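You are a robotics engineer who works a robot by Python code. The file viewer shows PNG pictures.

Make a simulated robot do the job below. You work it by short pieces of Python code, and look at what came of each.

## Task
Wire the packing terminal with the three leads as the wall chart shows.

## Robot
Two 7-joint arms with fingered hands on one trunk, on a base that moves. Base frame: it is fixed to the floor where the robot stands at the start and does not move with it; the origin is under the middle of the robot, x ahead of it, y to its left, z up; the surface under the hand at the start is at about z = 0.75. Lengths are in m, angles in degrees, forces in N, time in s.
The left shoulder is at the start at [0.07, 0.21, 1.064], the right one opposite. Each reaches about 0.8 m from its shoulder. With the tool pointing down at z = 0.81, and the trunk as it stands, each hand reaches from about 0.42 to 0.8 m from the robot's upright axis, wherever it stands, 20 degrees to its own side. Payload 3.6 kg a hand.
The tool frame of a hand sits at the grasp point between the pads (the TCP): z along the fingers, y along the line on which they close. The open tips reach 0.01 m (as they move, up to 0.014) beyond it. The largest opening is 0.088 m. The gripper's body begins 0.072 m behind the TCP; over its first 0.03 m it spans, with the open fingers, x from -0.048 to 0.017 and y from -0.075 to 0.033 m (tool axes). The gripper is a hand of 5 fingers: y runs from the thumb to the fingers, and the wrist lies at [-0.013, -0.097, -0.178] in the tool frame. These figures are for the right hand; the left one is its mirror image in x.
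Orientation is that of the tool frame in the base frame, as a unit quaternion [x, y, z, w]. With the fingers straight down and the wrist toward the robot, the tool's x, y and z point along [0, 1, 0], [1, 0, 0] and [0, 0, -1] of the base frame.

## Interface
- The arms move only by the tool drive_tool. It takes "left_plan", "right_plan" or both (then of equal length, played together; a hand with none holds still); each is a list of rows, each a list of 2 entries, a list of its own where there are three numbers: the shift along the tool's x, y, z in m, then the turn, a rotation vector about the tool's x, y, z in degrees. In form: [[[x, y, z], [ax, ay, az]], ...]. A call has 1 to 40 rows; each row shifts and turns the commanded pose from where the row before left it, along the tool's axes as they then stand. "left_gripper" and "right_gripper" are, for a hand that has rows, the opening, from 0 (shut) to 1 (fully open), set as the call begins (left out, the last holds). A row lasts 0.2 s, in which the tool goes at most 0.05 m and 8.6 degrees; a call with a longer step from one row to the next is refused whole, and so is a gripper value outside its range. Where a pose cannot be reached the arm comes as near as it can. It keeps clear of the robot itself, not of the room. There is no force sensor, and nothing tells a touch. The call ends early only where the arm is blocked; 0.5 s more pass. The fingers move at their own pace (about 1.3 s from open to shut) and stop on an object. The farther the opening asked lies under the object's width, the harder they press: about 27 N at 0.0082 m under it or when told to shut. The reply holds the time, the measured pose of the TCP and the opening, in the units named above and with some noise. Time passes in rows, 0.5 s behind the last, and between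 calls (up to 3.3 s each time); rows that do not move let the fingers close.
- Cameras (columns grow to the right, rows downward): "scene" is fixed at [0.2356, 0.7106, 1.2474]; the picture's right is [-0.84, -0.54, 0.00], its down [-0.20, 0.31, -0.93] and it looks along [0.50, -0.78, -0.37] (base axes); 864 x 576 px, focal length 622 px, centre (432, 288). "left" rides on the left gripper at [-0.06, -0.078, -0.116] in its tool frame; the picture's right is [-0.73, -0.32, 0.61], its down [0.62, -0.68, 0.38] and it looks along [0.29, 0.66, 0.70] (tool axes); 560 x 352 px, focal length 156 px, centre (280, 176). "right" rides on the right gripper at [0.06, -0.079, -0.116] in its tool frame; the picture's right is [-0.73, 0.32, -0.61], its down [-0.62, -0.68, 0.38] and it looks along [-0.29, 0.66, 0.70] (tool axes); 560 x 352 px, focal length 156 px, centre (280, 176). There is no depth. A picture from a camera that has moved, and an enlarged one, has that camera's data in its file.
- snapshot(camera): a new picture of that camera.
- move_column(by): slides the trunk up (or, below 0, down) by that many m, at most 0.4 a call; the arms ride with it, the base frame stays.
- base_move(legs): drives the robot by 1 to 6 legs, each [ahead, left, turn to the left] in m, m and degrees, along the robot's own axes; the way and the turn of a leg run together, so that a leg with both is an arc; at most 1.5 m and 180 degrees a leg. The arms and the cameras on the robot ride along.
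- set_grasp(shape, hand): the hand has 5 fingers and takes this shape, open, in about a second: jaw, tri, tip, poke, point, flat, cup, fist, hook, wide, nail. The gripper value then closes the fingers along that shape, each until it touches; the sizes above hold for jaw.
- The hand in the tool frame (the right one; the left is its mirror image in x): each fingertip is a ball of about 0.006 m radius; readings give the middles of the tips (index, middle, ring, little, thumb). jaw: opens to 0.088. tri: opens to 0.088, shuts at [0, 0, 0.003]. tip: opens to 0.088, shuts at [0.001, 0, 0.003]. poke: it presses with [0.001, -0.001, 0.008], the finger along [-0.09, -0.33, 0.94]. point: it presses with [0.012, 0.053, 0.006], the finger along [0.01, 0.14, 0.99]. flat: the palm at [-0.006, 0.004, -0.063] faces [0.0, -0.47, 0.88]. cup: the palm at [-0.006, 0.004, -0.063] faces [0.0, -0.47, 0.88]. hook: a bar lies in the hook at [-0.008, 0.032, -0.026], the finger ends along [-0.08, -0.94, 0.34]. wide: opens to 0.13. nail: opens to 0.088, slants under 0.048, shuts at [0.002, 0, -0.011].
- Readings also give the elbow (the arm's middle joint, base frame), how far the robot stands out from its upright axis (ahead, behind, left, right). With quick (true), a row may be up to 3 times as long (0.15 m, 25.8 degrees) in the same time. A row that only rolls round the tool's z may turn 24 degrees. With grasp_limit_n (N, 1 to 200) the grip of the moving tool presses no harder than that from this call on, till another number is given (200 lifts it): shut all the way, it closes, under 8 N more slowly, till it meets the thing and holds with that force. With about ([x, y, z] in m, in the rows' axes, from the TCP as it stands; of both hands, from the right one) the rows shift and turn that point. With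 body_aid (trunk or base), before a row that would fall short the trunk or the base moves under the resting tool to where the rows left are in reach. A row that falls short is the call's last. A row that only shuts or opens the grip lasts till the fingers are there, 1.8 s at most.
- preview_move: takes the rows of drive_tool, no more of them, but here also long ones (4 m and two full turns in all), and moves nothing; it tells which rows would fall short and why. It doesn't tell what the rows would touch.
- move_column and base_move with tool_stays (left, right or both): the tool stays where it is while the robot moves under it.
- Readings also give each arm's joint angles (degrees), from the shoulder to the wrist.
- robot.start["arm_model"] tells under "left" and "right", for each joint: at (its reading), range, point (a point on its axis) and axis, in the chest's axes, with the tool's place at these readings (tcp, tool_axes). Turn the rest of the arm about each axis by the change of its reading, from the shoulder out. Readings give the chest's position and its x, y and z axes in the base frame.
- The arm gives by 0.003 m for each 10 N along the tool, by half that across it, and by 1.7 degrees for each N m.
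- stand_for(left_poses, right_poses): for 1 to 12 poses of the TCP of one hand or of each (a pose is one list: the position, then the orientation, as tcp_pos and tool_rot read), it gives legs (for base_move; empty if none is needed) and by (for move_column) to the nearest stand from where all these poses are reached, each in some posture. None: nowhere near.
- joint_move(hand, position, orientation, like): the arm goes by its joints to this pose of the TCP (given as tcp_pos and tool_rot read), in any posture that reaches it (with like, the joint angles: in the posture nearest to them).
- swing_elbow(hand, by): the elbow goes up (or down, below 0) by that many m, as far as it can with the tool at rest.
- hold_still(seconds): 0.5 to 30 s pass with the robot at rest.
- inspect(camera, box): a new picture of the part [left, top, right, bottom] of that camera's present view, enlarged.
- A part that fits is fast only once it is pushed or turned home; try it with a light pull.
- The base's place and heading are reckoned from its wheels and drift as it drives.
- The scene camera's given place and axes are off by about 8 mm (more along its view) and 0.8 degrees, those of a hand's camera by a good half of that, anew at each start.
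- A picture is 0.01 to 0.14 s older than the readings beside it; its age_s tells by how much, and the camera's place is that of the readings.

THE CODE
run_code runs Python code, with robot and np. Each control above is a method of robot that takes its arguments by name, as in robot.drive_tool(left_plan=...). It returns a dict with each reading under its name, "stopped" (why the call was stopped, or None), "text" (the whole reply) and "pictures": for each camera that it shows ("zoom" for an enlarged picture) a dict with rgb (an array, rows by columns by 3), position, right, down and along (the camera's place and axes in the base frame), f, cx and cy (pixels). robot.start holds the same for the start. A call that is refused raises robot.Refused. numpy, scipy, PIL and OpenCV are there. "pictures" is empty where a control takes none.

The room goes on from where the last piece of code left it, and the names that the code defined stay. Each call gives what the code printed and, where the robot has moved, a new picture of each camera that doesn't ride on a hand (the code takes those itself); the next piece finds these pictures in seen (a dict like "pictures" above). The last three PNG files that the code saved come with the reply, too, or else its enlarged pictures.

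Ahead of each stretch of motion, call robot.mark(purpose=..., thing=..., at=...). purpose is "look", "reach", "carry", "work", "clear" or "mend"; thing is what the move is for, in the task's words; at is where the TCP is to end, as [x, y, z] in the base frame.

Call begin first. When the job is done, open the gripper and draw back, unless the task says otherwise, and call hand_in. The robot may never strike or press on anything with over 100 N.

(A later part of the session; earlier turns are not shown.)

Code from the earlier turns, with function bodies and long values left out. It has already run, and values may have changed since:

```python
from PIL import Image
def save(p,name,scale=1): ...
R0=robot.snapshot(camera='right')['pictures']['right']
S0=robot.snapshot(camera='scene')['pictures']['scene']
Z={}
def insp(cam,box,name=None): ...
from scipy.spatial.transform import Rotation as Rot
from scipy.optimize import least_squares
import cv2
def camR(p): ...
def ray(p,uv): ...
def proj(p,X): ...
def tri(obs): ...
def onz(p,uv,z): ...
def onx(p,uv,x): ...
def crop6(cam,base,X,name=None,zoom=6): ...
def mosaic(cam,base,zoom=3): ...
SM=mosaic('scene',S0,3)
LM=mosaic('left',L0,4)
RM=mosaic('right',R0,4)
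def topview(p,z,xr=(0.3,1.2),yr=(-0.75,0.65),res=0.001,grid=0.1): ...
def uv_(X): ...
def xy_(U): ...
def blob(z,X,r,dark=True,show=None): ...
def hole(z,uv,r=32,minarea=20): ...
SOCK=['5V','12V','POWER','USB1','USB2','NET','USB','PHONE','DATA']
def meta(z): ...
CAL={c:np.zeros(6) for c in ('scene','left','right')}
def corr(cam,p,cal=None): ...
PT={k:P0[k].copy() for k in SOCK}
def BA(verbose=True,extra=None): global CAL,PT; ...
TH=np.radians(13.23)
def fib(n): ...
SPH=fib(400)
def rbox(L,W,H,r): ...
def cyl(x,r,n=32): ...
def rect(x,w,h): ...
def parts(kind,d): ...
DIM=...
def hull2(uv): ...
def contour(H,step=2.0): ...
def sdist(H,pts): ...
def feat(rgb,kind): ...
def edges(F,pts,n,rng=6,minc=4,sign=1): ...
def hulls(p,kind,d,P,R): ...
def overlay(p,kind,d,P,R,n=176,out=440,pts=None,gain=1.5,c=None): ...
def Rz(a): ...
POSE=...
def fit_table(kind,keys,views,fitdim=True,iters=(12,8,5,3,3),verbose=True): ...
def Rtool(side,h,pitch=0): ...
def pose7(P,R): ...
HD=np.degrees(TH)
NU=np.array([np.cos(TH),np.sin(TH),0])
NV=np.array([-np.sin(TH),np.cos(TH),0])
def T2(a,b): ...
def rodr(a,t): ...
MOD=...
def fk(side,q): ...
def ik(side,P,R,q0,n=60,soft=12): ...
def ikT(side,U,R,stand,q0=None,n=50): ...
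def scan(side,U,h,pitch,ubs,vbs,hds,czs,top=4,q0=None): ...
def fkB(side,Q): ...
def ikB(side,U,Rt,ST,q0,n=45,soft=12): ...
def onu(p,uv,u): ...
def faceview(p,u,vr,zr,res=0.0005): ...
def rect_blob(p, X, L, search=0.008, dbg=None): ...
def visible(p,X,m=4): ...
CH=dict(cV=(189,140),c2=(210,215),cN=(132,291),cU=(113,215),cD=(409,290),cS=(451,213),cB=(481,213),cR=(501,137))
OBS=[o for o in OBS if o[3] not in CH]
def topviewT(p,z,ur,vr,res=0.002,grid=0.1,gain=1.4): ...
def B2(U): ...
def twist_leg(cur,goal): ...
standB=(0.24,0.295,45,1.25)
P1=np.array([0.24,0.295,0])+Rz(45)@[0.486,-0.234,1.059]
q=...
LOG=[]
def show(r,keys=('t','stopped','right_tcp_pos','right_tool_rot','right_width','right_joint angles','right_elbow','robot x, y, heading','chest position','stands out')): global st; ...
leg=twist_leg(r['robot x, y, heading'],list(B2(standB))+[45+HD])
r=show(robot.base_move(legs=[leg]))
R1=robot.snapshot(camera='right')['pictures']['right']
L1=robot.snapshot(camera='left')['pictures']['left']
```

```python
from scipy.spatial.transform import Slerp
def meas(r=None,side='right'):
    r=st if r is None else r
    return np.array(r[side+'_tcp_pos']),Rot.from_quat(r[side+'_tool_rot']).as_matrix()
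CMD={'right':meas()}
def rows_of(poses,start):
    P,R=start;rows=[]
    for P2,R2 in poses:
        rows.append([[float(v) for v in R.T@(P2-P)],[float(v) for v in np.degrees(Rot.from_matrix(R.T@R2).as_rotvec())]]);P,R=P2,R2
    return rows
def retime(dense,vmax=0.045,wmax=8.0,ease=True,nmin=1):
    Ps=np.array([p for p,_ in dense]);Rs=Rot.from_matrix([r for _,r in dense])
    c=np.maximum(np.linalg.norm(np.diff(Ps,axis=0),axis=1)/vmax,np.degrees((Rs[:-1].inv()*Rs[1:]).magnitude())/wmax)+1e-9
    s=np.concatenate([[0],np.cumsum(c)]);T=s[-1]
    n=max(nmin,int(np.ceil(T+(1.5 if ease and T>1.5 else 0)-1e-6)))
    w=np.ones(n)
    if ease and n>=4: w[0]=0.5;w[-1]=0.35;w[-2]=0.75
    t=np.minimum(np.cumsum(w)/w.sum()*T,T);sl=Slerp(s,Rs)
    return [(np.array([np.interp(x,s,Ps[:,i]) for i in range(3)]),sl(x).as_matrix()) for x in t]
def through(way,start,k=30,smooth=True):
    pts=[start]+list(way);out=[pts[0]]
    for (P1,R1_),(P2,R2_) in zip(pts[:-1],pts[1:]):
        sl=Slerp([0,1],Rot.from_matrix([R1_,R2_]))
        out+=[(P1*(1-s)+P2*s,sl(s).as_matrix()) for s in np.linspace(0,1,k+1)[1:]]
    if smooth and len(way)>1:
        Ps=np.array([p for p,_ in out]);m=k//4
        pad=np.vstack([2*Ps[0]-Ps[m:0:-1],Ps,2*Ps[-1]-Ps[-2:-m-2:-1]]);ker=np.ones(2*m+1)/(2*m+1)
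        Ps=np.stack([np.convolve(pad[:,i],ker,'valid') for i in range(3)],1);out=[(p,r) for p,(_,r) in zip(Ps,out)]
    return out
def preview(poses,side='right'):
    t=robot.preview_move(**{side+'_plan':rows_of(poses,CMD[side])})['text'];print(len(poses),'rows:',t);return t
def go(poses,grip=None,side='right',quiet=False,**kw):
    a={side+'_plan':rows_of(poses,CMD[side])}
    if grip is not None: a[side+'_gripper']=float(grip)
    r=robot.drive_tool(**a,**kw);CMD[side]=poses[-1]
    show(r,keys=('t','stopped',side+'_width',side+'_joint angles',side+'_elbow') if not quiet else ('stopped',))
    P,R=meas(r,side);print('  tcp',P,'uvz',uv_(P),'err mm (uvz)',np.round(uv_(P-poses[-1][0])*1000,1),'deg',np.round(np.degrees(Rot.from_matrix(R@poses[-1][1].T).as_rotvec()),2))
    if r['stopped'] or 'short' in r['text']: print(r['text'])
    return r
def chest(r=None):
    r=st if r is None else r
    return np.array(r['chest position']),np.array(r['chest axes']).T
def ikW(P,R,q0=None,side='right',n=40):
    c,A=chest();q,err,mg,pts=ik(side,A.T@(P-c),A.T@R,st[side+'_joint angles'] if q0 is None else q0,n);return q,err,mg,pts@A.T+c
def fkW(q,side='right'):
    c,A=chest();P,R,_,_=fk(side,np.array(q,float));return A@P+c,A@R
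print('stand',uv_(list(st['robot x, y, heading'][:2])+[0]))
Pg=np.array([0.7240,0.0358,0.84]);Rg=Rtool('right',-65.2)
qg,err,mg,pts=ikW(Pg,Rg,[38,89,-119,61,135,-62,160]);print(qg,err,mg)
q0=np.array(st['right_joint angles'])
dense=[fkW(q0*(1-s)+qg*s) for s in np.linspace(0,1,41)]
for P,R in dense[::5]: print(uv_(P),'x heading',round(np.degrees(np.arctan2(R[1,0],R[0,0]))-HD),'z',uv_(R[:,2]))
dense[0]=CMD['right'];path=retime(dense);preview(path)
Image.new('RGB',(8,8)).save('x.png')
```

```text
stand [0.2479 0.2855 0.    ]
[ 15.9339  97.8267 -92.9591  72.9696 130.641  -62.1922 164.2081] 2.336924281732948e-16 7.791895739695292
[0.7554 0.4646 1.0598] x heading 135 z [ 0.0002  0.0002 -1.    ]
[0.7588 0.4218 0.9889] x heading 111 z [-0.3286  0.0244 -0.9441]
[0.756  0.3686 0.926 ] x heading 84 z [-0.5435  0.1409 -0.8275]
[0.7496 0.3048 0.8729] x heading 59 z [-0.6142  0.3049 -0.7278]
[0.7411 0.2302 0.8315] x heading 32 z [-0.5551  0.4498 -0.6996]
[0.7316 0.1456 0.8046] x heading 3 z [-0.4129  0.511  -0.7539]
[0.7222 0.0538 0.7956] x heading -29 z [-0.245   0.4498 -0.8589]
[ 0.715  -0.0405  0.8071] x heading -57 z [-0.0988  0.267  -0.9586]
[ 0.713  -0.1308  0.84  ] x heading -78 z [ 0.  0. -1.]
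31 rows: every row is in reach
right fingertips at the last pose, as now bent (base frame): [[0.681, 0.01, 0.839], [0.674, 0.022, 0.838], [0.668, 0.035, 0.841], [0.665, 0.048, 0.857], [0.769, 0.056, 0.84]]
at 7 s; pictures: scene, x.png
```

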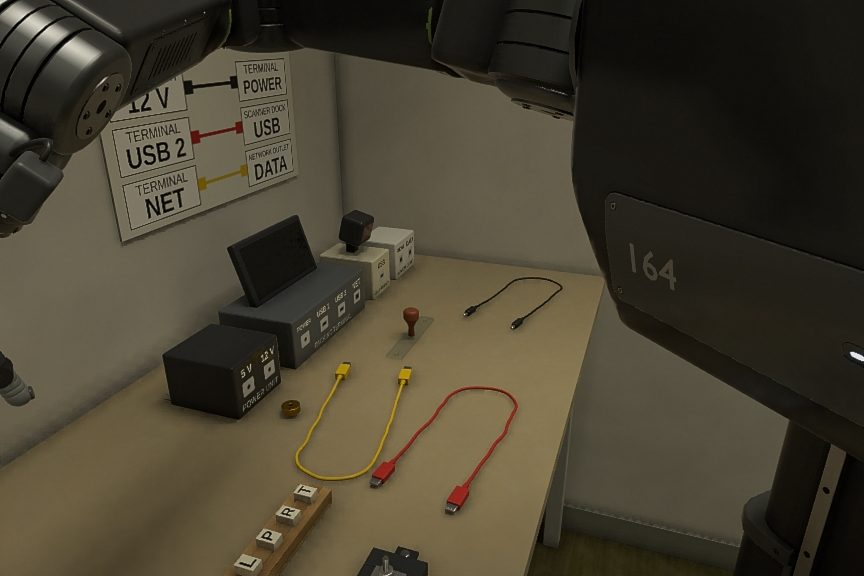

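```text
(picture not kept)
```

```python
def mkpath(tilt):
    out=[]
    for s,(P,R) in zip(np.linspace(0,1,41),dense):
        z=R[:,2];ax=np.cross(z,[0,0,-1.]);n=np.linalg.norm(ax)
        Rc=Rot.from_rotvec(ax/max(n,1e-9)*np.arcsin(min(n,1))*(1-tilt)).as_matrix() if 0<s<1 else np.eye(3)
        zz=1.058*(1-s)**1.5+0.84*(1-(1-s)**1.5)+0.02*np.sin(np.pi*s)
        out.append((np.array([P[0],P[1],zz if s>0 else P[2]]),Rc@R))
    return out
for tilt in (0.6,0.8,1.0):
    d2=mkpath(tilt);print(tilt);preview(retime(d2))
Rm,tm=None,None
P,R=meas(robot.start);Rm=R.T@camR(R0);tm=R.T@(R0['position']-P);print(Rm.T,tm)
def camat(P,R): 
    C=R@Rm;return dict(position=P+R@tm,right=C[:,0],down=C[:,1],along=C[:,2],f=156.,cx=280.,cy=176.,rgb=R0['rgb'])
for i in range(4,41,4):
    p=camat(*d2[i]);print(i,uv_(d2[i][0]),{k:np.round(proj(p,PT[k])).astype(int).tolist() for k in PT if visible(p,PT[k])})
Image.new('RGB',(8,8)).save('x.png')
```

```text
0.6
29 rows: right hand would fall short: row 13, 14, 15, 16, 17, 18, 19 (row 13: joint 3, 6 at its end (1 is at the shoulder); short by 0.012 m and 4.0 degrees; another posture of the arm reaches the last pose; with body_aid the robot looks for a place from which the rows are in reach)
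right fingertips at the last pose, as now bent (base frame): [[0.681, 0.01, 0.84], [0.674, 0.022, 0.839], [0.668, 0.035, 0.842], [0.665, 0.048, 0.858], [0.769, 0.056, 0.841]]
0.8
30 rows: right hand would fall short: row 14, 15, 16, 17, 18, 19 (row 14: joint 3, 6 at its end (1 is at the shoulder); short by 0.005 m and 2.0 degrees; another posture of the arm reaches the last pose; with body_aid the robot looks for a place from which the rows are in reach)
right fingertips at the last pose, as now bent (base frame): [[0.681, 0.01, 0.839], [0.674, 0.022, 0.838], [0.668, 0.035, 0.841], [0.664, 0.047, 0.857], [0.768, 0.056, 0.84]]
1.0
31 rows: every row is in reach
right fingertips at the last pose, as now bent (base frame): [[0.681, 0.01, 0.839], [0.674, 0.022, 0.838], [0.668, 0.035, 0.841], [0.665, 0.047, 0.857], [0.769, 0.056, 0.84]]
[[-0.7263  0.3209 -0.6078]
 [-0.6234 -0.68    0.3859]
 [-0.2895  0.6593  0.694 ]] [ 0.0614 -0.079  -0.1167]
4 [0.7588 0.4312 1.0323] {'5V': [361, 334], 'cN': [531, 343]}
8 [0.7577 0.3912 1.0077] {'5V': [383, 253], '12V': [395, 264], 'POWER': [417, 286], 'USB1': [430, 298], 'USB2': [442, 310], 'NET': [454, 322], 'USB': [475, 342]}
12 [0.7538 0.3444 0.9839] {'5V': [389, 183], '12V': [402, 190], 'POWER': [426, 203], 'USB1': [439, 210]}
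16 [0.748  0.2907 0.9603] {'5V': [377, 114]}
20 [0.7411 0.2302 0.9371] {}
24 [0.7335 0.1632 0.9142] {}
28 [0.7258 0.0912 0.892 ] {'5V': [77, 6]}
32 [0.7189 0.0161 0.8713] {}
36 [ 0.7141 -0.0591  0.8531] {}
40 [ 0.713  -0.1308  0.84  ] {}
at 7 s; pictures: scene, x.png
```

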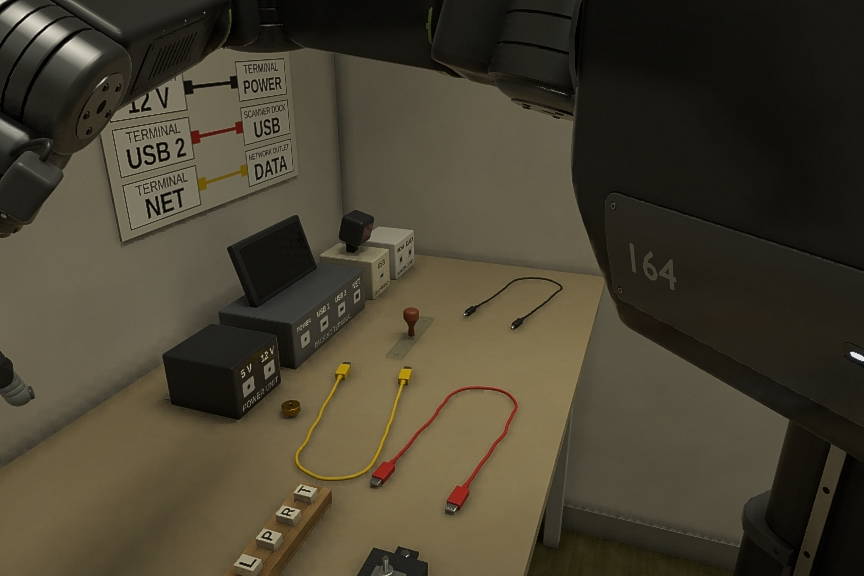

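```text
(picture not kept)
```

```python
d2=mkpath(1.0)
r=go(retime(d2[:27]),grip=0.38);print(r['right_fingertips'],r['pictures'].keys())
VIEW={}
def snap(cam='right',name=None,scale=2):
    p=robot.snapshot(camera=cam)['pictures'][cam]
    if name: save(p,name+'.png',scale)
    return p
VIEW[1]=dict(base=snap('right','R'),st=dict(st),stand=1)
```

```text
t 12.3; stopped None; right_width 0.0319; right_joint angles [70.3, 101.0, -104.9, 106.5, 101.2, -79.9, 136.6]; right_elbow [0.6334, 0.0946, 1.2588]; 
  tcp [0.6823 0.2897 0.9048] uvz [0.7305 0.1259 0.9048] err mm (uvz) [ 0.9 -1.9  1.8] deg [ 0.03 -0.01  0.03]
[[0.0051, 0.0215, 0.0025], [-0.0086, 0.0219, 0.0028], [-0.0228, 0.0232, 0.0006], [-0.0352, 0.0251, -0.01], [-0.0002, -0.0231, 0.0027]] dict_keys([])
at 12 s; pictures: scene, R.png
```

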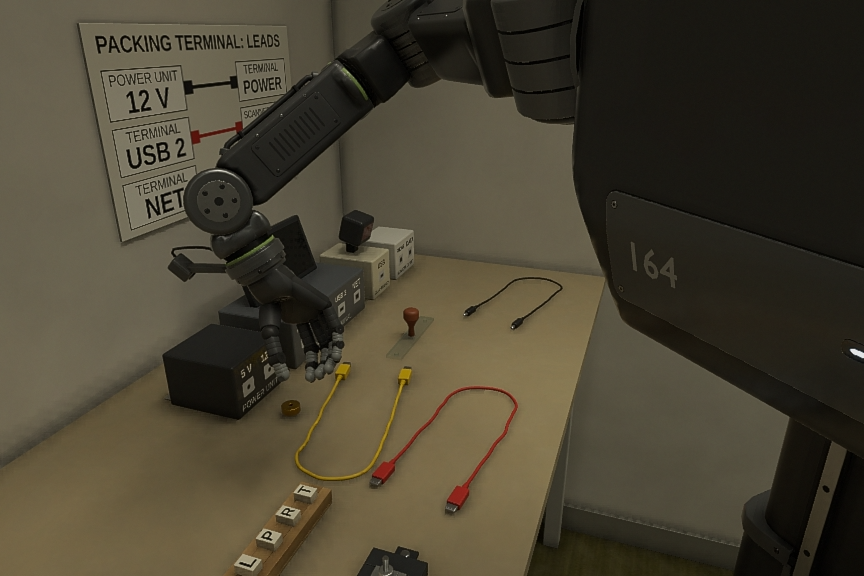

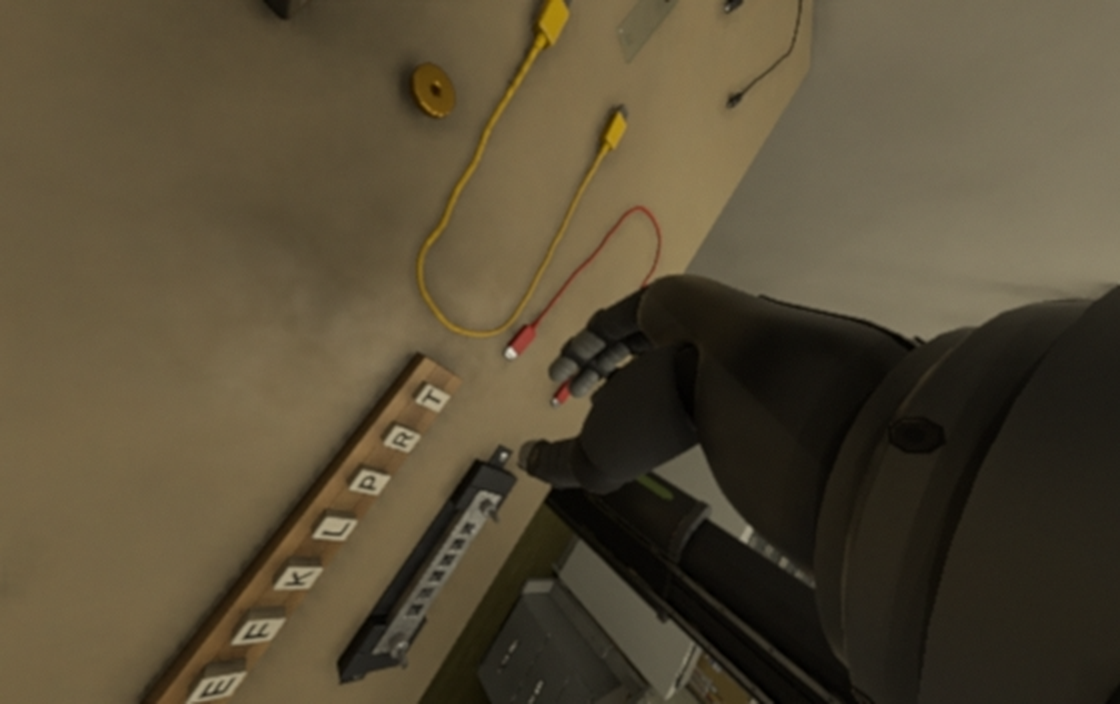

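```python
STOFF={0:np.zeros(3),1:np.zeros(3)};STC={0:np.zeros(2),1:np.array(st['robot x, y, heading'][:2])}
VST={0:0,1:1};STAND=1
def odo2w(s,P=None,R=None,off=None):
    o=STOFF[s] if off is None else off;Q=Rz(np.degrees(o[2]));c=np.array([*STC[s],0])
    return (Q@(P-c)+c+[o[0],o[1],0], None if R is None else Q@R)
def w2odo(s,P,R=None):
    o=STOFF[s];Q=Rz(-np.degrees(o[2]));c=np.array([*STC[s],0])
    return (Q@(P-c-[o[0],o[1],0])+c, None if R is None else Q@R)
VOFF={}
def W(cam,p,view=0,stand=None):
    # calibrated camera in the room's frame
    q=dict(p);R=camR(p);P=np.array(p['position'],float)
    if cam!='scene':
        P,R=odo2w(VST.get(view,STAND) if stand is None else stand,P,R)
        v=VOFF.get((cam,view))
        if v is not None: P=P+R@v[:3];R=R@Rot.from_rotvec(v[3:]).as_matrix()
    c=CAL[cam];P=P+R@c[:3];R=R@Rot.from_rotvec(c[3:]).as_matrix()
    q['position']=P;q['right'],q['down'],q['along']=R.T;return q
def flatview(p,X,h,res):
    a=np.arange(h,-h,-res);A,B=np.meshgrid(a,a,indexing='ij');uv=proj(p,X+A[...,None]*NU+B[...,None]*NV).astype(np.float32)-.5
    return cv2.remap(p['rgb'],uv[...,0],uv[...,1],cv2.INTER_LINEAR)
TILES={'t'+n:xy_([0.7076,0.169+0.0355*i,0.785]) for i,n in enumerate('TRPLKFE')}
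for k,X in list(TILES.items())+[(k,POSE[k][:3]) for k in ('y1','y2','r1')]+[('nut',xy_([0.8288,0.0065,0.771]))]:
    crop6('right',W('right',VIEW[1]['base'],1),X,'r1_'+k)
for k,X in list(TILES.items())[:4]: crop6('scene',W('scene',S0),X,'s0_'+k)
T=[]
for k,X in TILES.items():
    T.append(np.vstack([flatview(p,X,0.022,0.00025) for p in (W('scene',Z.get('s0_'+k,SM)),W('left',LM),W('right',Z['r1_'+k],1),W('right',R1,1))]))
Image.fromarray(np.hstack(T)).save('a.png')
T=[overlay(W('right',Z['r1_'+k],1),k[0],DIM[k[0]],POSE[k][:3],Rz(POSE[k][3]),n=260) for k in ('y1','y2','r1')]
Image.fromarray(np.hstack(T)).save('b.png')
```

```text
at 12 s; pictures: a.png, b.png
```

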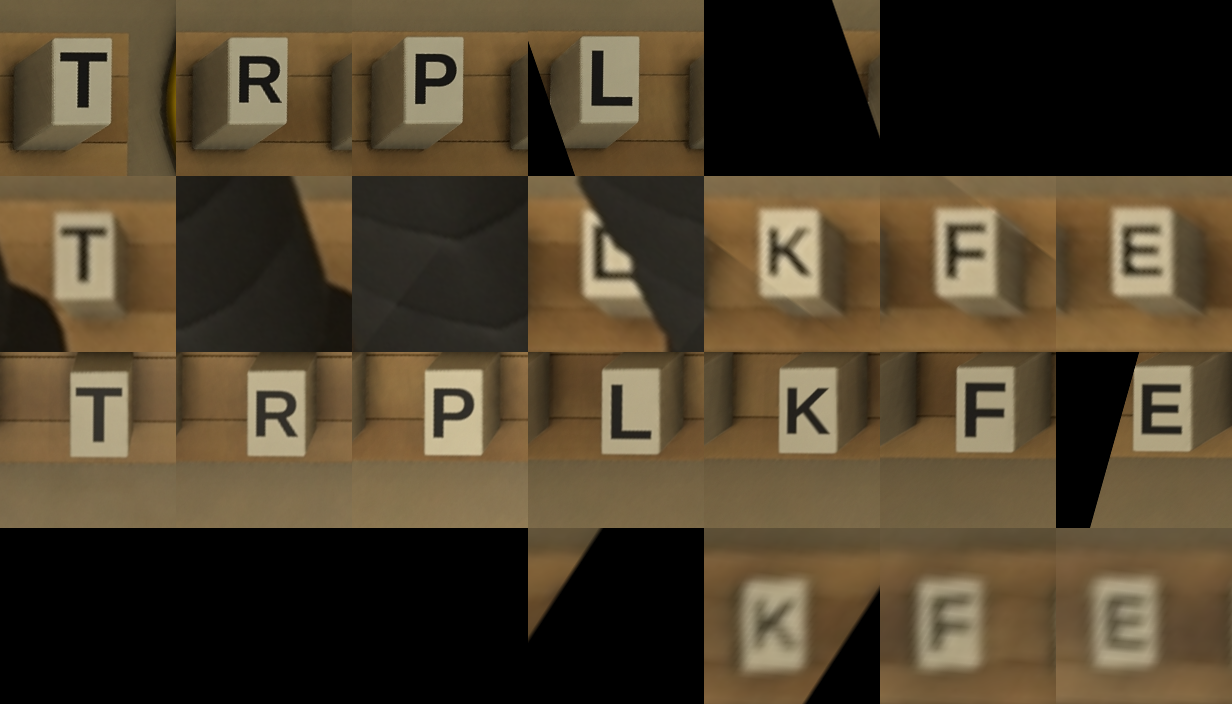

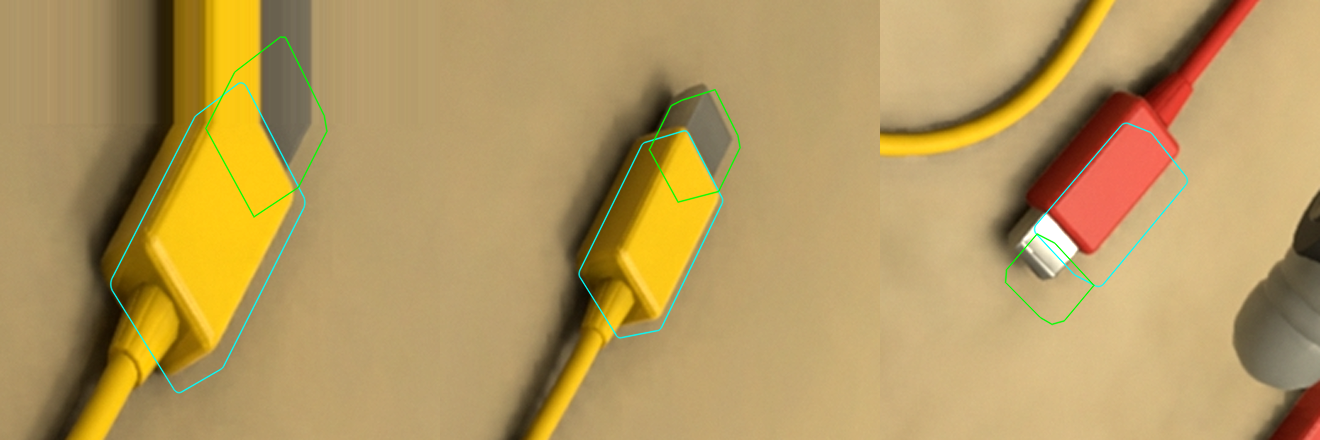

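```python
def parts(kind,d):
    L,W_,H,r,tl,tw,th,cl,cw=d
    body=rbox(L,W_,H,r)
    if kind=='b': tip=np.vstack([cyl(L/2,tw/2),cyl(L/2+tl-cl,tw/2),cyl(L/2+tl,tw/2-cw)])
    else: tip=np.vstack([rect(L/2,tw,th),rect(L/2+tl-cl,tw,th),rect(L/2+tl,tw-2*cw,th-2*cw)])
    boot=np.vstack([cyl(-L/2,0.0041),cyl(-L/2-0.012,0.0028),cyl(-L/2-0.02,0.002)])
    return body,tip,boot
DIM={'y':np.array([.030,.016,.012,.0015,.011,.0117,.008,.002,.001]),'r':np.array([.030,.017,.010,.0015,.010,.012,.0045,.002,.0008]),'b':np.array([.028,.012,.012,.003,.0095,.0055,.0055,.002,.001])}
def body_edges(p,kind,P,R,rng,d=None,shift=(0,0),occl=None):
    d=DIM[kind] if d is None else d
    Hs=[H+shift for H in hulls(p,kind,d,P,R)];pts,n=contour(Hs[0]);xc=(p['position']-P)@R[:,0]
    m=sdist(Hs[2],pts)>2.5
    if xc>d[0]/2 or kind=='b': m&=sdist(Hs[1],pts)>2.5
    if occl is not None: m&=~occl(pts)
    e,ok=edges(cv2.GaussianBlur(feat(p['rgb'],kind),(0,0),0.7),pts[m],n[m],rng)
    return e[ok]
def plug_centre(p,kind,P,R,shift=(0,0),iters=(14,8,4,3)):
    H=hulls(p,kind,DIM[kind],P,R)[0];x=np.array([*shift,0.])
    for rng in iters:
        e=body_edges(p,kind,P,R,rng,shift=x[:2])
        s=least_squares(lambda x:np.append(sdist(H+x[:2],e)-x[2],x[2]),x,loss='soft_l1',f_scale=0.7);x=s.x
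    return proj(p,P)+x[:2],np.median(np.abs(s.fun)),x
def flat_blob(p,X,h=0.018,res=0.00015):
    g=flatview(p,X,h,res).astype(np.float32).mean(2);n0=g.shape[0]/2
    hi=np.percentile(g,92);yy,xx=np.mgrid[:g.shape[0],:g.shape[1]]
    n,lab,st_,c=cv2.connectedComponentsWithStats((g>hi*0.8).astype(np.uint8),connectivity=4)
    i=1+np.argmax(st_[1:,4]);pts=np.argwhere(lab==i)[:,::-1];m=np.zeros(g.shape,np.uint8);cv2.fillConvexPoly(m,cv2.convexHull(pts),1)
    m=cv2.erode(m,np.ones((3,3),np.uint8),iterations=5);lo=np.percentile(g[m>0],8)
    w=np.clip(((hi-g)/(hi-lo)-0.25)/0.5,0,1)*m;cx,cy=(w*xx).sum()/w.sum(),(w*yy).sum()/w.sum()
    return proj(p,X+(h-cy*res)*NU+(h-cx*res)*NV),w.sum()*res*res*1e6
VST[2]=1
def addobs(cam,view,z,k,uv,sig):
    global OBS
    OBS=[o for o in OBS if not(o[0]==cam and o[1]==view and o[3]==k)]+[(cam,view,meta(z),k,np.array(uv),sig)]
for k,X in TILES.items():
    for cam,view,z,sig in (('scene',0,Z.get('s0_'+k),1.0),('left',0,LM if k[1] in 'TKFE' else None,0.8),('right',1,Z['r1_'+k],1.0),('right',2,R1 if k[1] in 'KFE' else None,0.25)):
        if z is None: continue
        uv,a=flat_blob(W(cam,z,view),X);print(k,cam,view,round(a),end=' | ');addobs(cam,view,z,k,uv,sig)
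    PT[k]=X.copy()
print()
PV={k:[(cam,0,Z[cam[0]+'0_'+k]) for cam in ('scene','left','right') if not(k[0]=='r' and cam=='right')] for k in POSE}
PV['y2'].append(('right',1,Z['r1_y2']));PV['r1'].append(('right',1,Z['r1_r1']))
POSE['r1'][:3]=[0.6171,0.2323,0.7606];POSE['r2'][:3]=[0.5195,0.2212,0.7597];POSE['y1'][:3]=[0.8136,0.076,0.762];POSE['y2'][:3]=[0.7236,0.0359,0.762];POSE['b1'][:3]=[0.7608,-0.2345,0.7614];POSE['b2'][:3]=[0.6618,-0.2336,0.7608]
def plug_obs(keys=None,verbose=True,iters=(14,8,4,3)):
    for k in keys or PV:
        for cam,view,z in PV[k]:
            uv,e,x=plug_centre(W(cam,z,view),k[0],POSE[k][:3],Rz(POSE[k][3]),iters=iters)
            if verbose: print(k,cam,view,np.round(x,1),round(e,2))
            addobs(cam,view,z,k,uv,3.0 if k[0]=='b' else 1.2)
        PT[k]=POSE[k][:3].copy()
plug_obs()
def BA(verbose=True,showpts=()):
    global CAL,PT
    names=sorted({o[3] for o in OBS});cams=['scene','left','right'];ni={n:i for i,n in enumerate(names)}
    views=sorted({(o[0],o[1]) for o in OBS});vi={v:i for i,v in enumerate(views)};stands=sorted({VST[v] for c,v in views if c!='scene'}-{0})
    nP,nV=len(names),len(views)
    x0=np.concatenate([CAL[c] for c in cams]+[PT[n] for n in names]+[VOFF.get(v,np.zeros(6)) for v in views]+[STOFF[s] for s in stands]+[[TH]])
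    oi=np.array([vi[(o[0],o[1])] for o in OBS]);pi=np.array([ni[o[3]] for o in OBS]);uv=np.array([o[4] for o in OBS]);sg=np.array([o[5] if len(o)>5 else 0.6 for o in OBS])
    K=np.array([[o[2]['f'],o[2]['cx'],o[2]['cy']] for o in OBS]);vp={}
    for o in OBS: vp[(o[0],o[1])]=o[2]
    VP=np.array([vp[v]['position'] for v in views],float);VR=np.array([camR(vp[v]) for v in views]);vc=np.array([cams.index(v[0]) for v in views])
    vs=np.array([0 if v[0]=='scene' or VST[v[1]]==0 else 1+stands.index(VST[v[1]]) for v in views]);C=np.array([[0,0,0]]+[[*STC[s],0] for s in stands])[vs]
    vsig=np.array([[1e-6]*6 if v[0]=='scene' else [.0005]*3+[.0012]*3 for v in views])
    def un(x): return x[:18].reshape(3,6),x[18:18+3*nP].reshape(-1,3),x[18+3*nP:18+3*nP+6*nV].reshape(-1,6),np.vstack([np.zeros(3),x[18+3*nP+6*nV:-1].reshape(-1,3)])
    def res(x):
        cal,P,V,S=un(x);Q=Rot.from_euler('z',S[vs,2:3]).as_matrix()
        Pc=np.einsum('nij,nj->ni',Q,VP-C)+C+S[vs]*[1,1,0];R=Q@VR
        Pc=Pc+np.einsum('nij,nj->ni',R,V[:,:3]);R=R@Rot.from_rotvec(V[:,3:]).as_matrix()
        Pc=Pc+np.einsum('nij,nj->ni',R,cal[vc,:3]);R=R@Rot.from_rotvec(cal[vc,3:]).as_matrix()
        q=np.einsum('nji,nj->ni',R[oi],P[pi]-Pc[oi]);e=(K[:,1:]+K[:,:1]*q[:,:2]/q[:,2:]-uv)/sg[:,None]
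        e=np.sign(e)*np.sqrt(8*(np.sqrt(1+e*e/4)-1))
        r=[e.ravel(),cal[0]/[.006,.006,.01,.009,.009,.009],(cal[1:]/[.003,.003,.005,.005,.005,.005]).ravel(),(V/vsig).ravel(),(S[1:]/[.01,.01,.02]).ravel()]
        nu=np.array([np.cos(x[-1]),np.sin(x[-1]),0])
        def same(a,s): a=np.array(a);return (a-a.mean())/s
        r+=[same([P[ni[k],2] for k in SOCK],2e-4),same([P[ni[k]]@nu for k in SOCK],2e-4),same([P[ni[k]]@nu for k in CH if k in ni],3e-4),same([P[ni[k],2] for k in TILES],2e-4),same([P[ni[k],2]-DIM[k[0]][2]/2 for k in ni if k[0] in 'yrb' and k[1] in '12'],4e-4)]
        return np.concatenate(r)
    s=least_squares(res,x0,x_scale=0.001,max_nfev=25);cal,P,V,S=un(s.x)
    CAL={c:cal[i] for i,c in enumerate(cams)}
    for n in names:
        PT[n]=P[ni[n]]
        if n in POSE: POSE[n][:3]=PT[n]
    for v in views: VOFF[v]=V[vi[v]]
    for i,s_ in enumerate(stands): STOFF[s_]=S[i+1]
    e=s.fun[:2*len(OBS)].reshape(-1,2);sd=np.sqrt(np.diag(np.linalg.inv(s.jac.T@s.jac)))
    if verbose:
        for i,c in enumerate(cams): print(c,np.round(CAL[c][:3]*1000,1),np.round(np.degrees(CAL[c][3:]),2),'sd',np.round(sd[6*i:6*i+3]*1000,1),np.round(np.degrees(sd[6*i+3:6*i+6]),2))
        print('TH',np.degrees(s.x[-1]),'rms',np.sqrt((e**2).mean()),[(o[0],o[1],o[3],np.round(ee,1).tolist()) for o,ee in zip(OBS,e) if np.abs(ee).max()>2])
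        print('stands',{k:np.round(v*[1000,1000,57.3],2).tolist() for k,v in STOFF.items()})
        print('views',{v:np.round(VOFF[v]*([1000]*3+[57.3]*3),2).tolist() for v in views[-6:] if v[0]!='scene'})
        for n in showpts: print(n,PT[n],uv_(PT[n]),'sd',np.round(sd[18+3*ni[n]:21+3*ni[n]]*1000,1))
    return s
s=BA(showpts=list(POSE)+['12V','DATA','tT'])
```

```text
tT scene 0 58 | tT left 0 53 | tT right 1 55 | tR scene 0 71 | tR right 1 66 | tP scene 0 68 | tP right 1 63 | tL scene 0 55 | tL right 1 51 | tK left 0 59 | tK right 1 58 | tK right 2 69 | tF left 0 64 | tF right 1 67 | tF right 2 75 | tE left 0 72 | tE right 1 72 | tE right 2 88 | 
y1 scene 0 [-0.1  0.3  0.6] 0.27
y1 left 0 [-0.7  0.7 -0.1] 0.24
y1 right 0 [-0.3 -0.2  0.1] 0.18
y2 scene 0 [1.  2.  0.6] 0.35
y2 left 0 [0.1 1.2 0. ] 0.31
y2 right 0 [-0.4  0.7  0.2] 0.12
y2 right 1 [ -3.4 -10.9   0.3] 0.43
r1 scene 0 [-0.2  6.3 -2.1] 0.13
r1 left 0 [-0.4  1.5 -1.3] 0.16
r1 right 1 [ -3.8 -12.6  -1.3] 0.21
r2 scene 0 [ 1.7  7.3 -2.1] 0.15
r2 left 0 [-0.8  2.7 -1.6] 0.16
b1 scene 0 [ 0.7  5.7 -0.2] 0.24
b1 left 0 [-1.2  4.7 -1.2] 0.12
b1 right 0 [-3.   0.2 -1.1] 0.09
b2 scene 0 [ 0.9  6.3 -0. ] 0.33
b2 left 0 [-0.6  4.8 -1.4] 0.11
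b2 right 0 [-3.6  0.6 -1.1] 0.08
scene [ -3.8  -0.9 -10. ] [-0.62  0.07  0.07] sd [3.2 2.6 4.8] [0.06 0.15 0.11]
left [ 1.7 -1.4 -2.4] [-0.32  0.2   0.06] sd [2.2 1.7 2.4] [0.14 0.13 0.13]
right [0.7 2.2 5.1] [ 0.13 -0.32  0.21] sd [1.9 1.3 1.8] [0.14 0.1  0.11]
TH 12.950518918125962 rms 0.14016151605665808 []
stands {0: [0.0, 0.0, 0.0], 1: [3.13, 2.63, 0.13]}
views {('left', 0): [0.05, -0.04, -0.02, -0.02, 0.01, 0.0], ('right', 0): [-0.02, -0.01, -0.02, 0.0, -0.03, 0.01], ('right', 1): [-0.01, 0.05, 0.04, 0.0, 0.01, 0.01], ('right', 2): [0.05, 0.03, 0.03, 0.0, 0.01, -0.01]}
y1 [0.816  0.0756 0.7558] [ 0.8116 -0.1131  0.7558] sd [2.6 2.4 2.8]
y2 [0.7249 0.0349 0.7558] [ 0.7136 -0.132   0.7558] sd [2.2 2.1 2.8]
r1 [0.6172 0.2337 0.7545] [0.6543 0.0863 0.7545] sd [1.9 2.8 2.8]
r2 [0.518  0.2228 0.7546] [0.5553 0.0983 0.7546] sd [1.7 2.7 2.8]
b1 [ 0.7608 -0.2355  0.7556] [ 0.6867 -0.4034  0.7556] sd [2.5 1.8 2.8]
b2 [ 0.6611 -0.2349  0.7556] [ 0.5898 -0.3799  0.7556] sd [2.  1.6 2.8]
12V [0.873  0.1717 0.7896] [ 0.8892 -0.0326  0.7896] sd [2.9 2.8 2.8]
DATA [ 0.9997 -0.3788  0.7896] [ 0.8864 -0.5975  0.7896] sd [3.6 2.1 2.8]
tT [0.655  0.3304 0.7798] [0.7132 0.1717 0.7798] sd [2.2 3.3 2.7]
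at 12 s; pictures: none, as the robot has not moved
```

```python
def setTH(t):
    global TH,HD,NU,NV
    TH=t;HD=np.degrees(t);NU=np.array([np.cos(t),np.sin(t),0]);NV=np.array([-np.sin(t),np.cos(t),0])
setTH(s.x[-1])
Ph,Rh=w2odo(1,POSE['y2'][:3]+[0,0,0.04],Rtool('right',POSE['y2'][3]))
d3=[(P+(Ph-d2[-1][0])*((i/14.)**2),R) for i,(P,R) in enumerate(d2[26:])];d3[-1]=(Ph,Rh)
path=retime(d3);t=preview(path)
if 'every row' in t:
    r=go(path,grip=0.36);print(r['right_fingertips'])
    VST[3]=1;VIEW[3]=dict(base=snap('right','R'),st=dict(st),stand=1)
    z=crop6('right',W('right',VIEW[3]['base'],3),POSE['y2'][:3],'r3_y2',zoom=4);save(z,'a.png',2)
    z=crop6('scene',W('scene',S0),POSE['y2'][:3]+[0,0,0.022],'s3_y2');save(z,'b.png')
```

```text
12 rows: every row is in reach
right fingertips at the last pose, as now bent (base frame): [[0.703, 0.016, 0.794], [0.697, 0.029, 0.794], [0.69, 0.041, 0.797], [0.683, 0.052, 0.807], [0.742, 0.04, 0.794]]
t 15.2; stopped None; right_width 0.0304; right_joint angles [40.9, 90.5, -121.5, 65.5, 133.6, -59.9, 161.7]; right_elbow [0.6535, 0.1253, 1.2245]; 
  tcp [0.7206 0.0287 0.7972] uvz [ 0.7087 -0.1335  0.7972] err mm (uvz) [-1.  -2.2  1.4] deg [-0.03  0.16  0.01]
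[[0.0048, 0.0203, 0.0024], [-0.0086, 0.0219, 0.0028], [-0.023, 0.022, -0.0003], [-0.0356, 0.0237, -0.0099], [-0.0002, -0.022, 0.0032]]
at 15 s; pictures: scene, R.png, a.png, b.png
```

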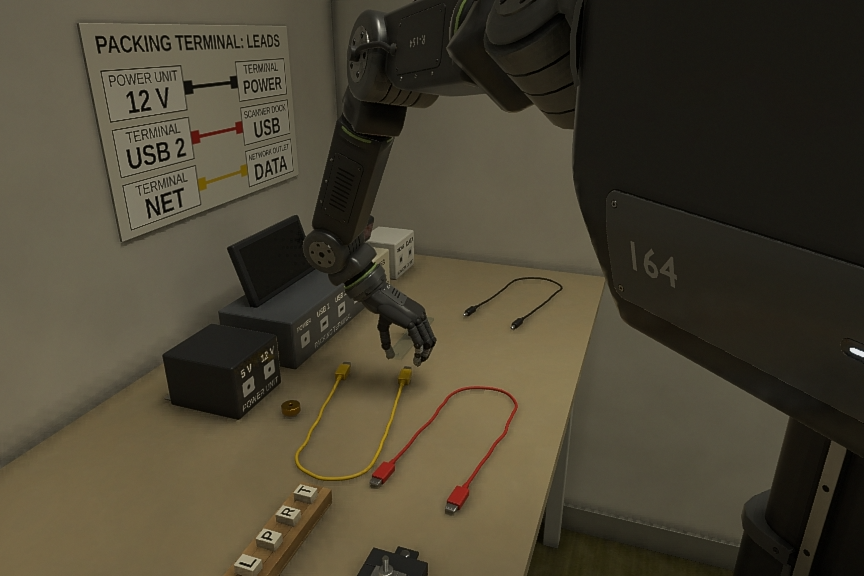

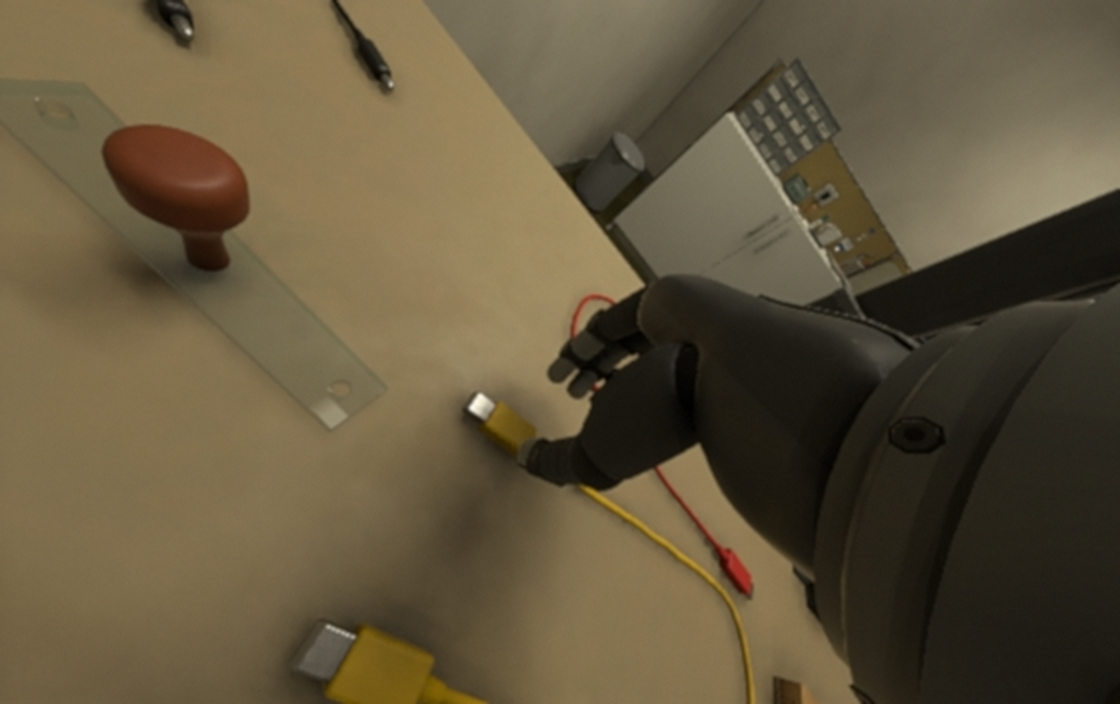

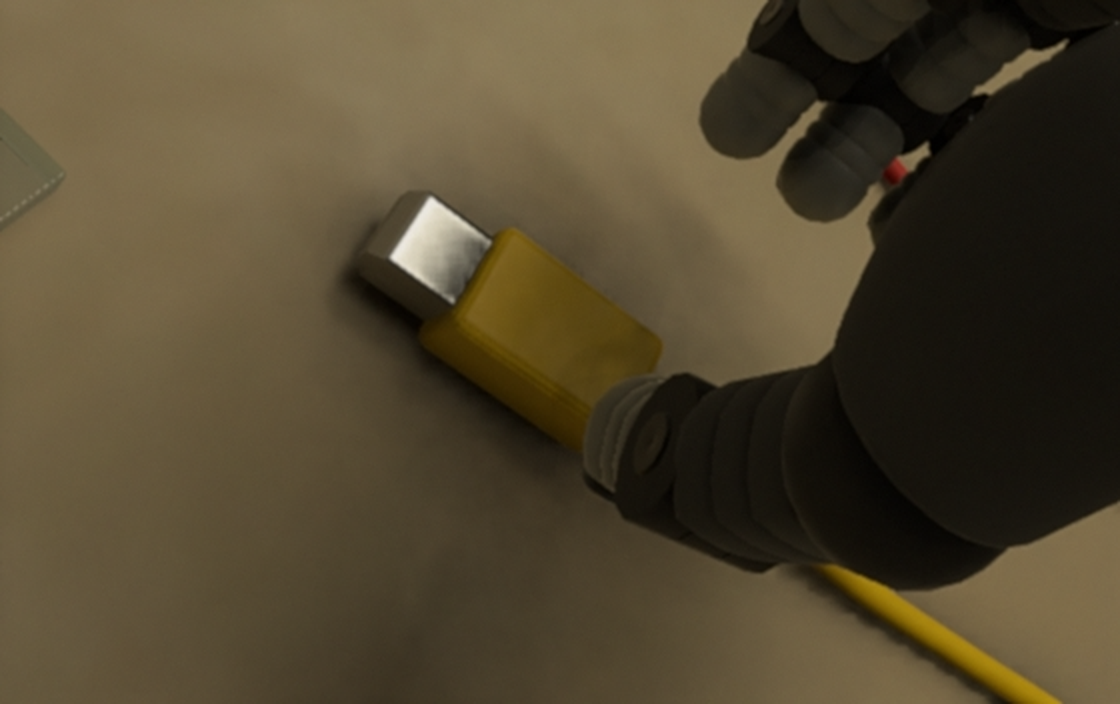

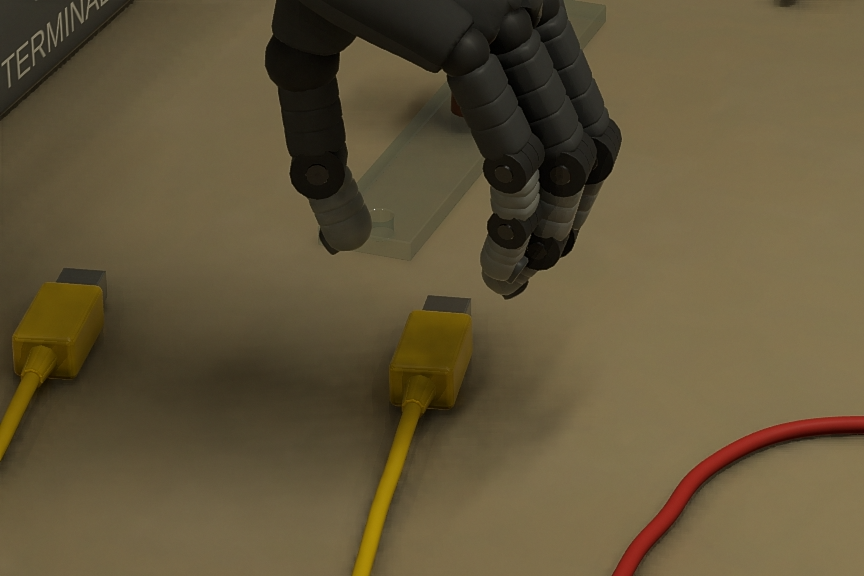

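```python
smp=[(robot.start,R0),(LOG[1],R1),(VIEW[1]['st'],VIEW[1]['base']),(VIEW[3]['st'],VIEW[3]['base'])]
for r_,p in smp:
    P,R=meas(r_);print(R.T@(p['position']-P)*1000,np.degrees(Rot.from_matrix(Rm.T@R.T@camR(p)).as_rotvec()))
z=crop6('right',W('right',VIEW[3]['base'],3),POSE['y2'][:3],'r3_y2',zoom=6)
for k in ('r1','b2','y1'): crop6('right',W('right',VIEW[3]['base'],3),POSE[k][:3],'r3_'+k,zoom=6)
P,R=meas();tips=np.array(st['right_fingertips']);Pw,Rw=odo2w(1,P,R);TW=tips@Rw.T+Pw
zf=crop6('right',W('right',VIEW[3]['base'],3),TW[1],'r3_f');zs=crop6('scene',W('scene',S0),TW[4],'s3_f')
def drawtips(p,TW,sc=2,r=0.0058):
    im=np.ascontiguousarray(cv2.resize(np.clip(p['rgb']*2.2,0,255).astype(np.uint8),None,fx=sc,fy=sc,interpolation=cv2.INTER_CUBIC))
    for X in TW:
        H=hull2(proj(p,SPH*r+X));cv2.polylines(im,[np.round((H*sc-.5)*16).astype(np.int32)],True,(0,255,0),1,cv2.LINE_AA,4)
    return im
Image.fromarray(drawtips(W('right',zf,3),TW)).save('a.png');Image.fromarray(drawtips(W('scene',zs),TW)[300:900,600:1400]).save('b.png')
T=[overlay(W('right',Z['r3_'+k],3),k[0],DIM[k[0]],POSE[k][:3],Rz(POSE[k][3]),n=300) for k in ('y2','r1','b2')]
Image.fromarray(np.hstack(T)).save('c.png')
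```

```text
[  61.4348  -78.9955 -116.6529] [-0.  0. -0.]
[  60.1093  -77.7668 -116.5836] [-0.2086 -0.1839 -0.0149]
[  58.7254  -79.563  -115.4087] [-0.1174 -0.1556 -0.22  ]
[  58.6806  -78.7783 -117.8535] [-0.2029 -0.1585 -0.1582]
at 15 s; pictures: a.png, b.png, c.png
```

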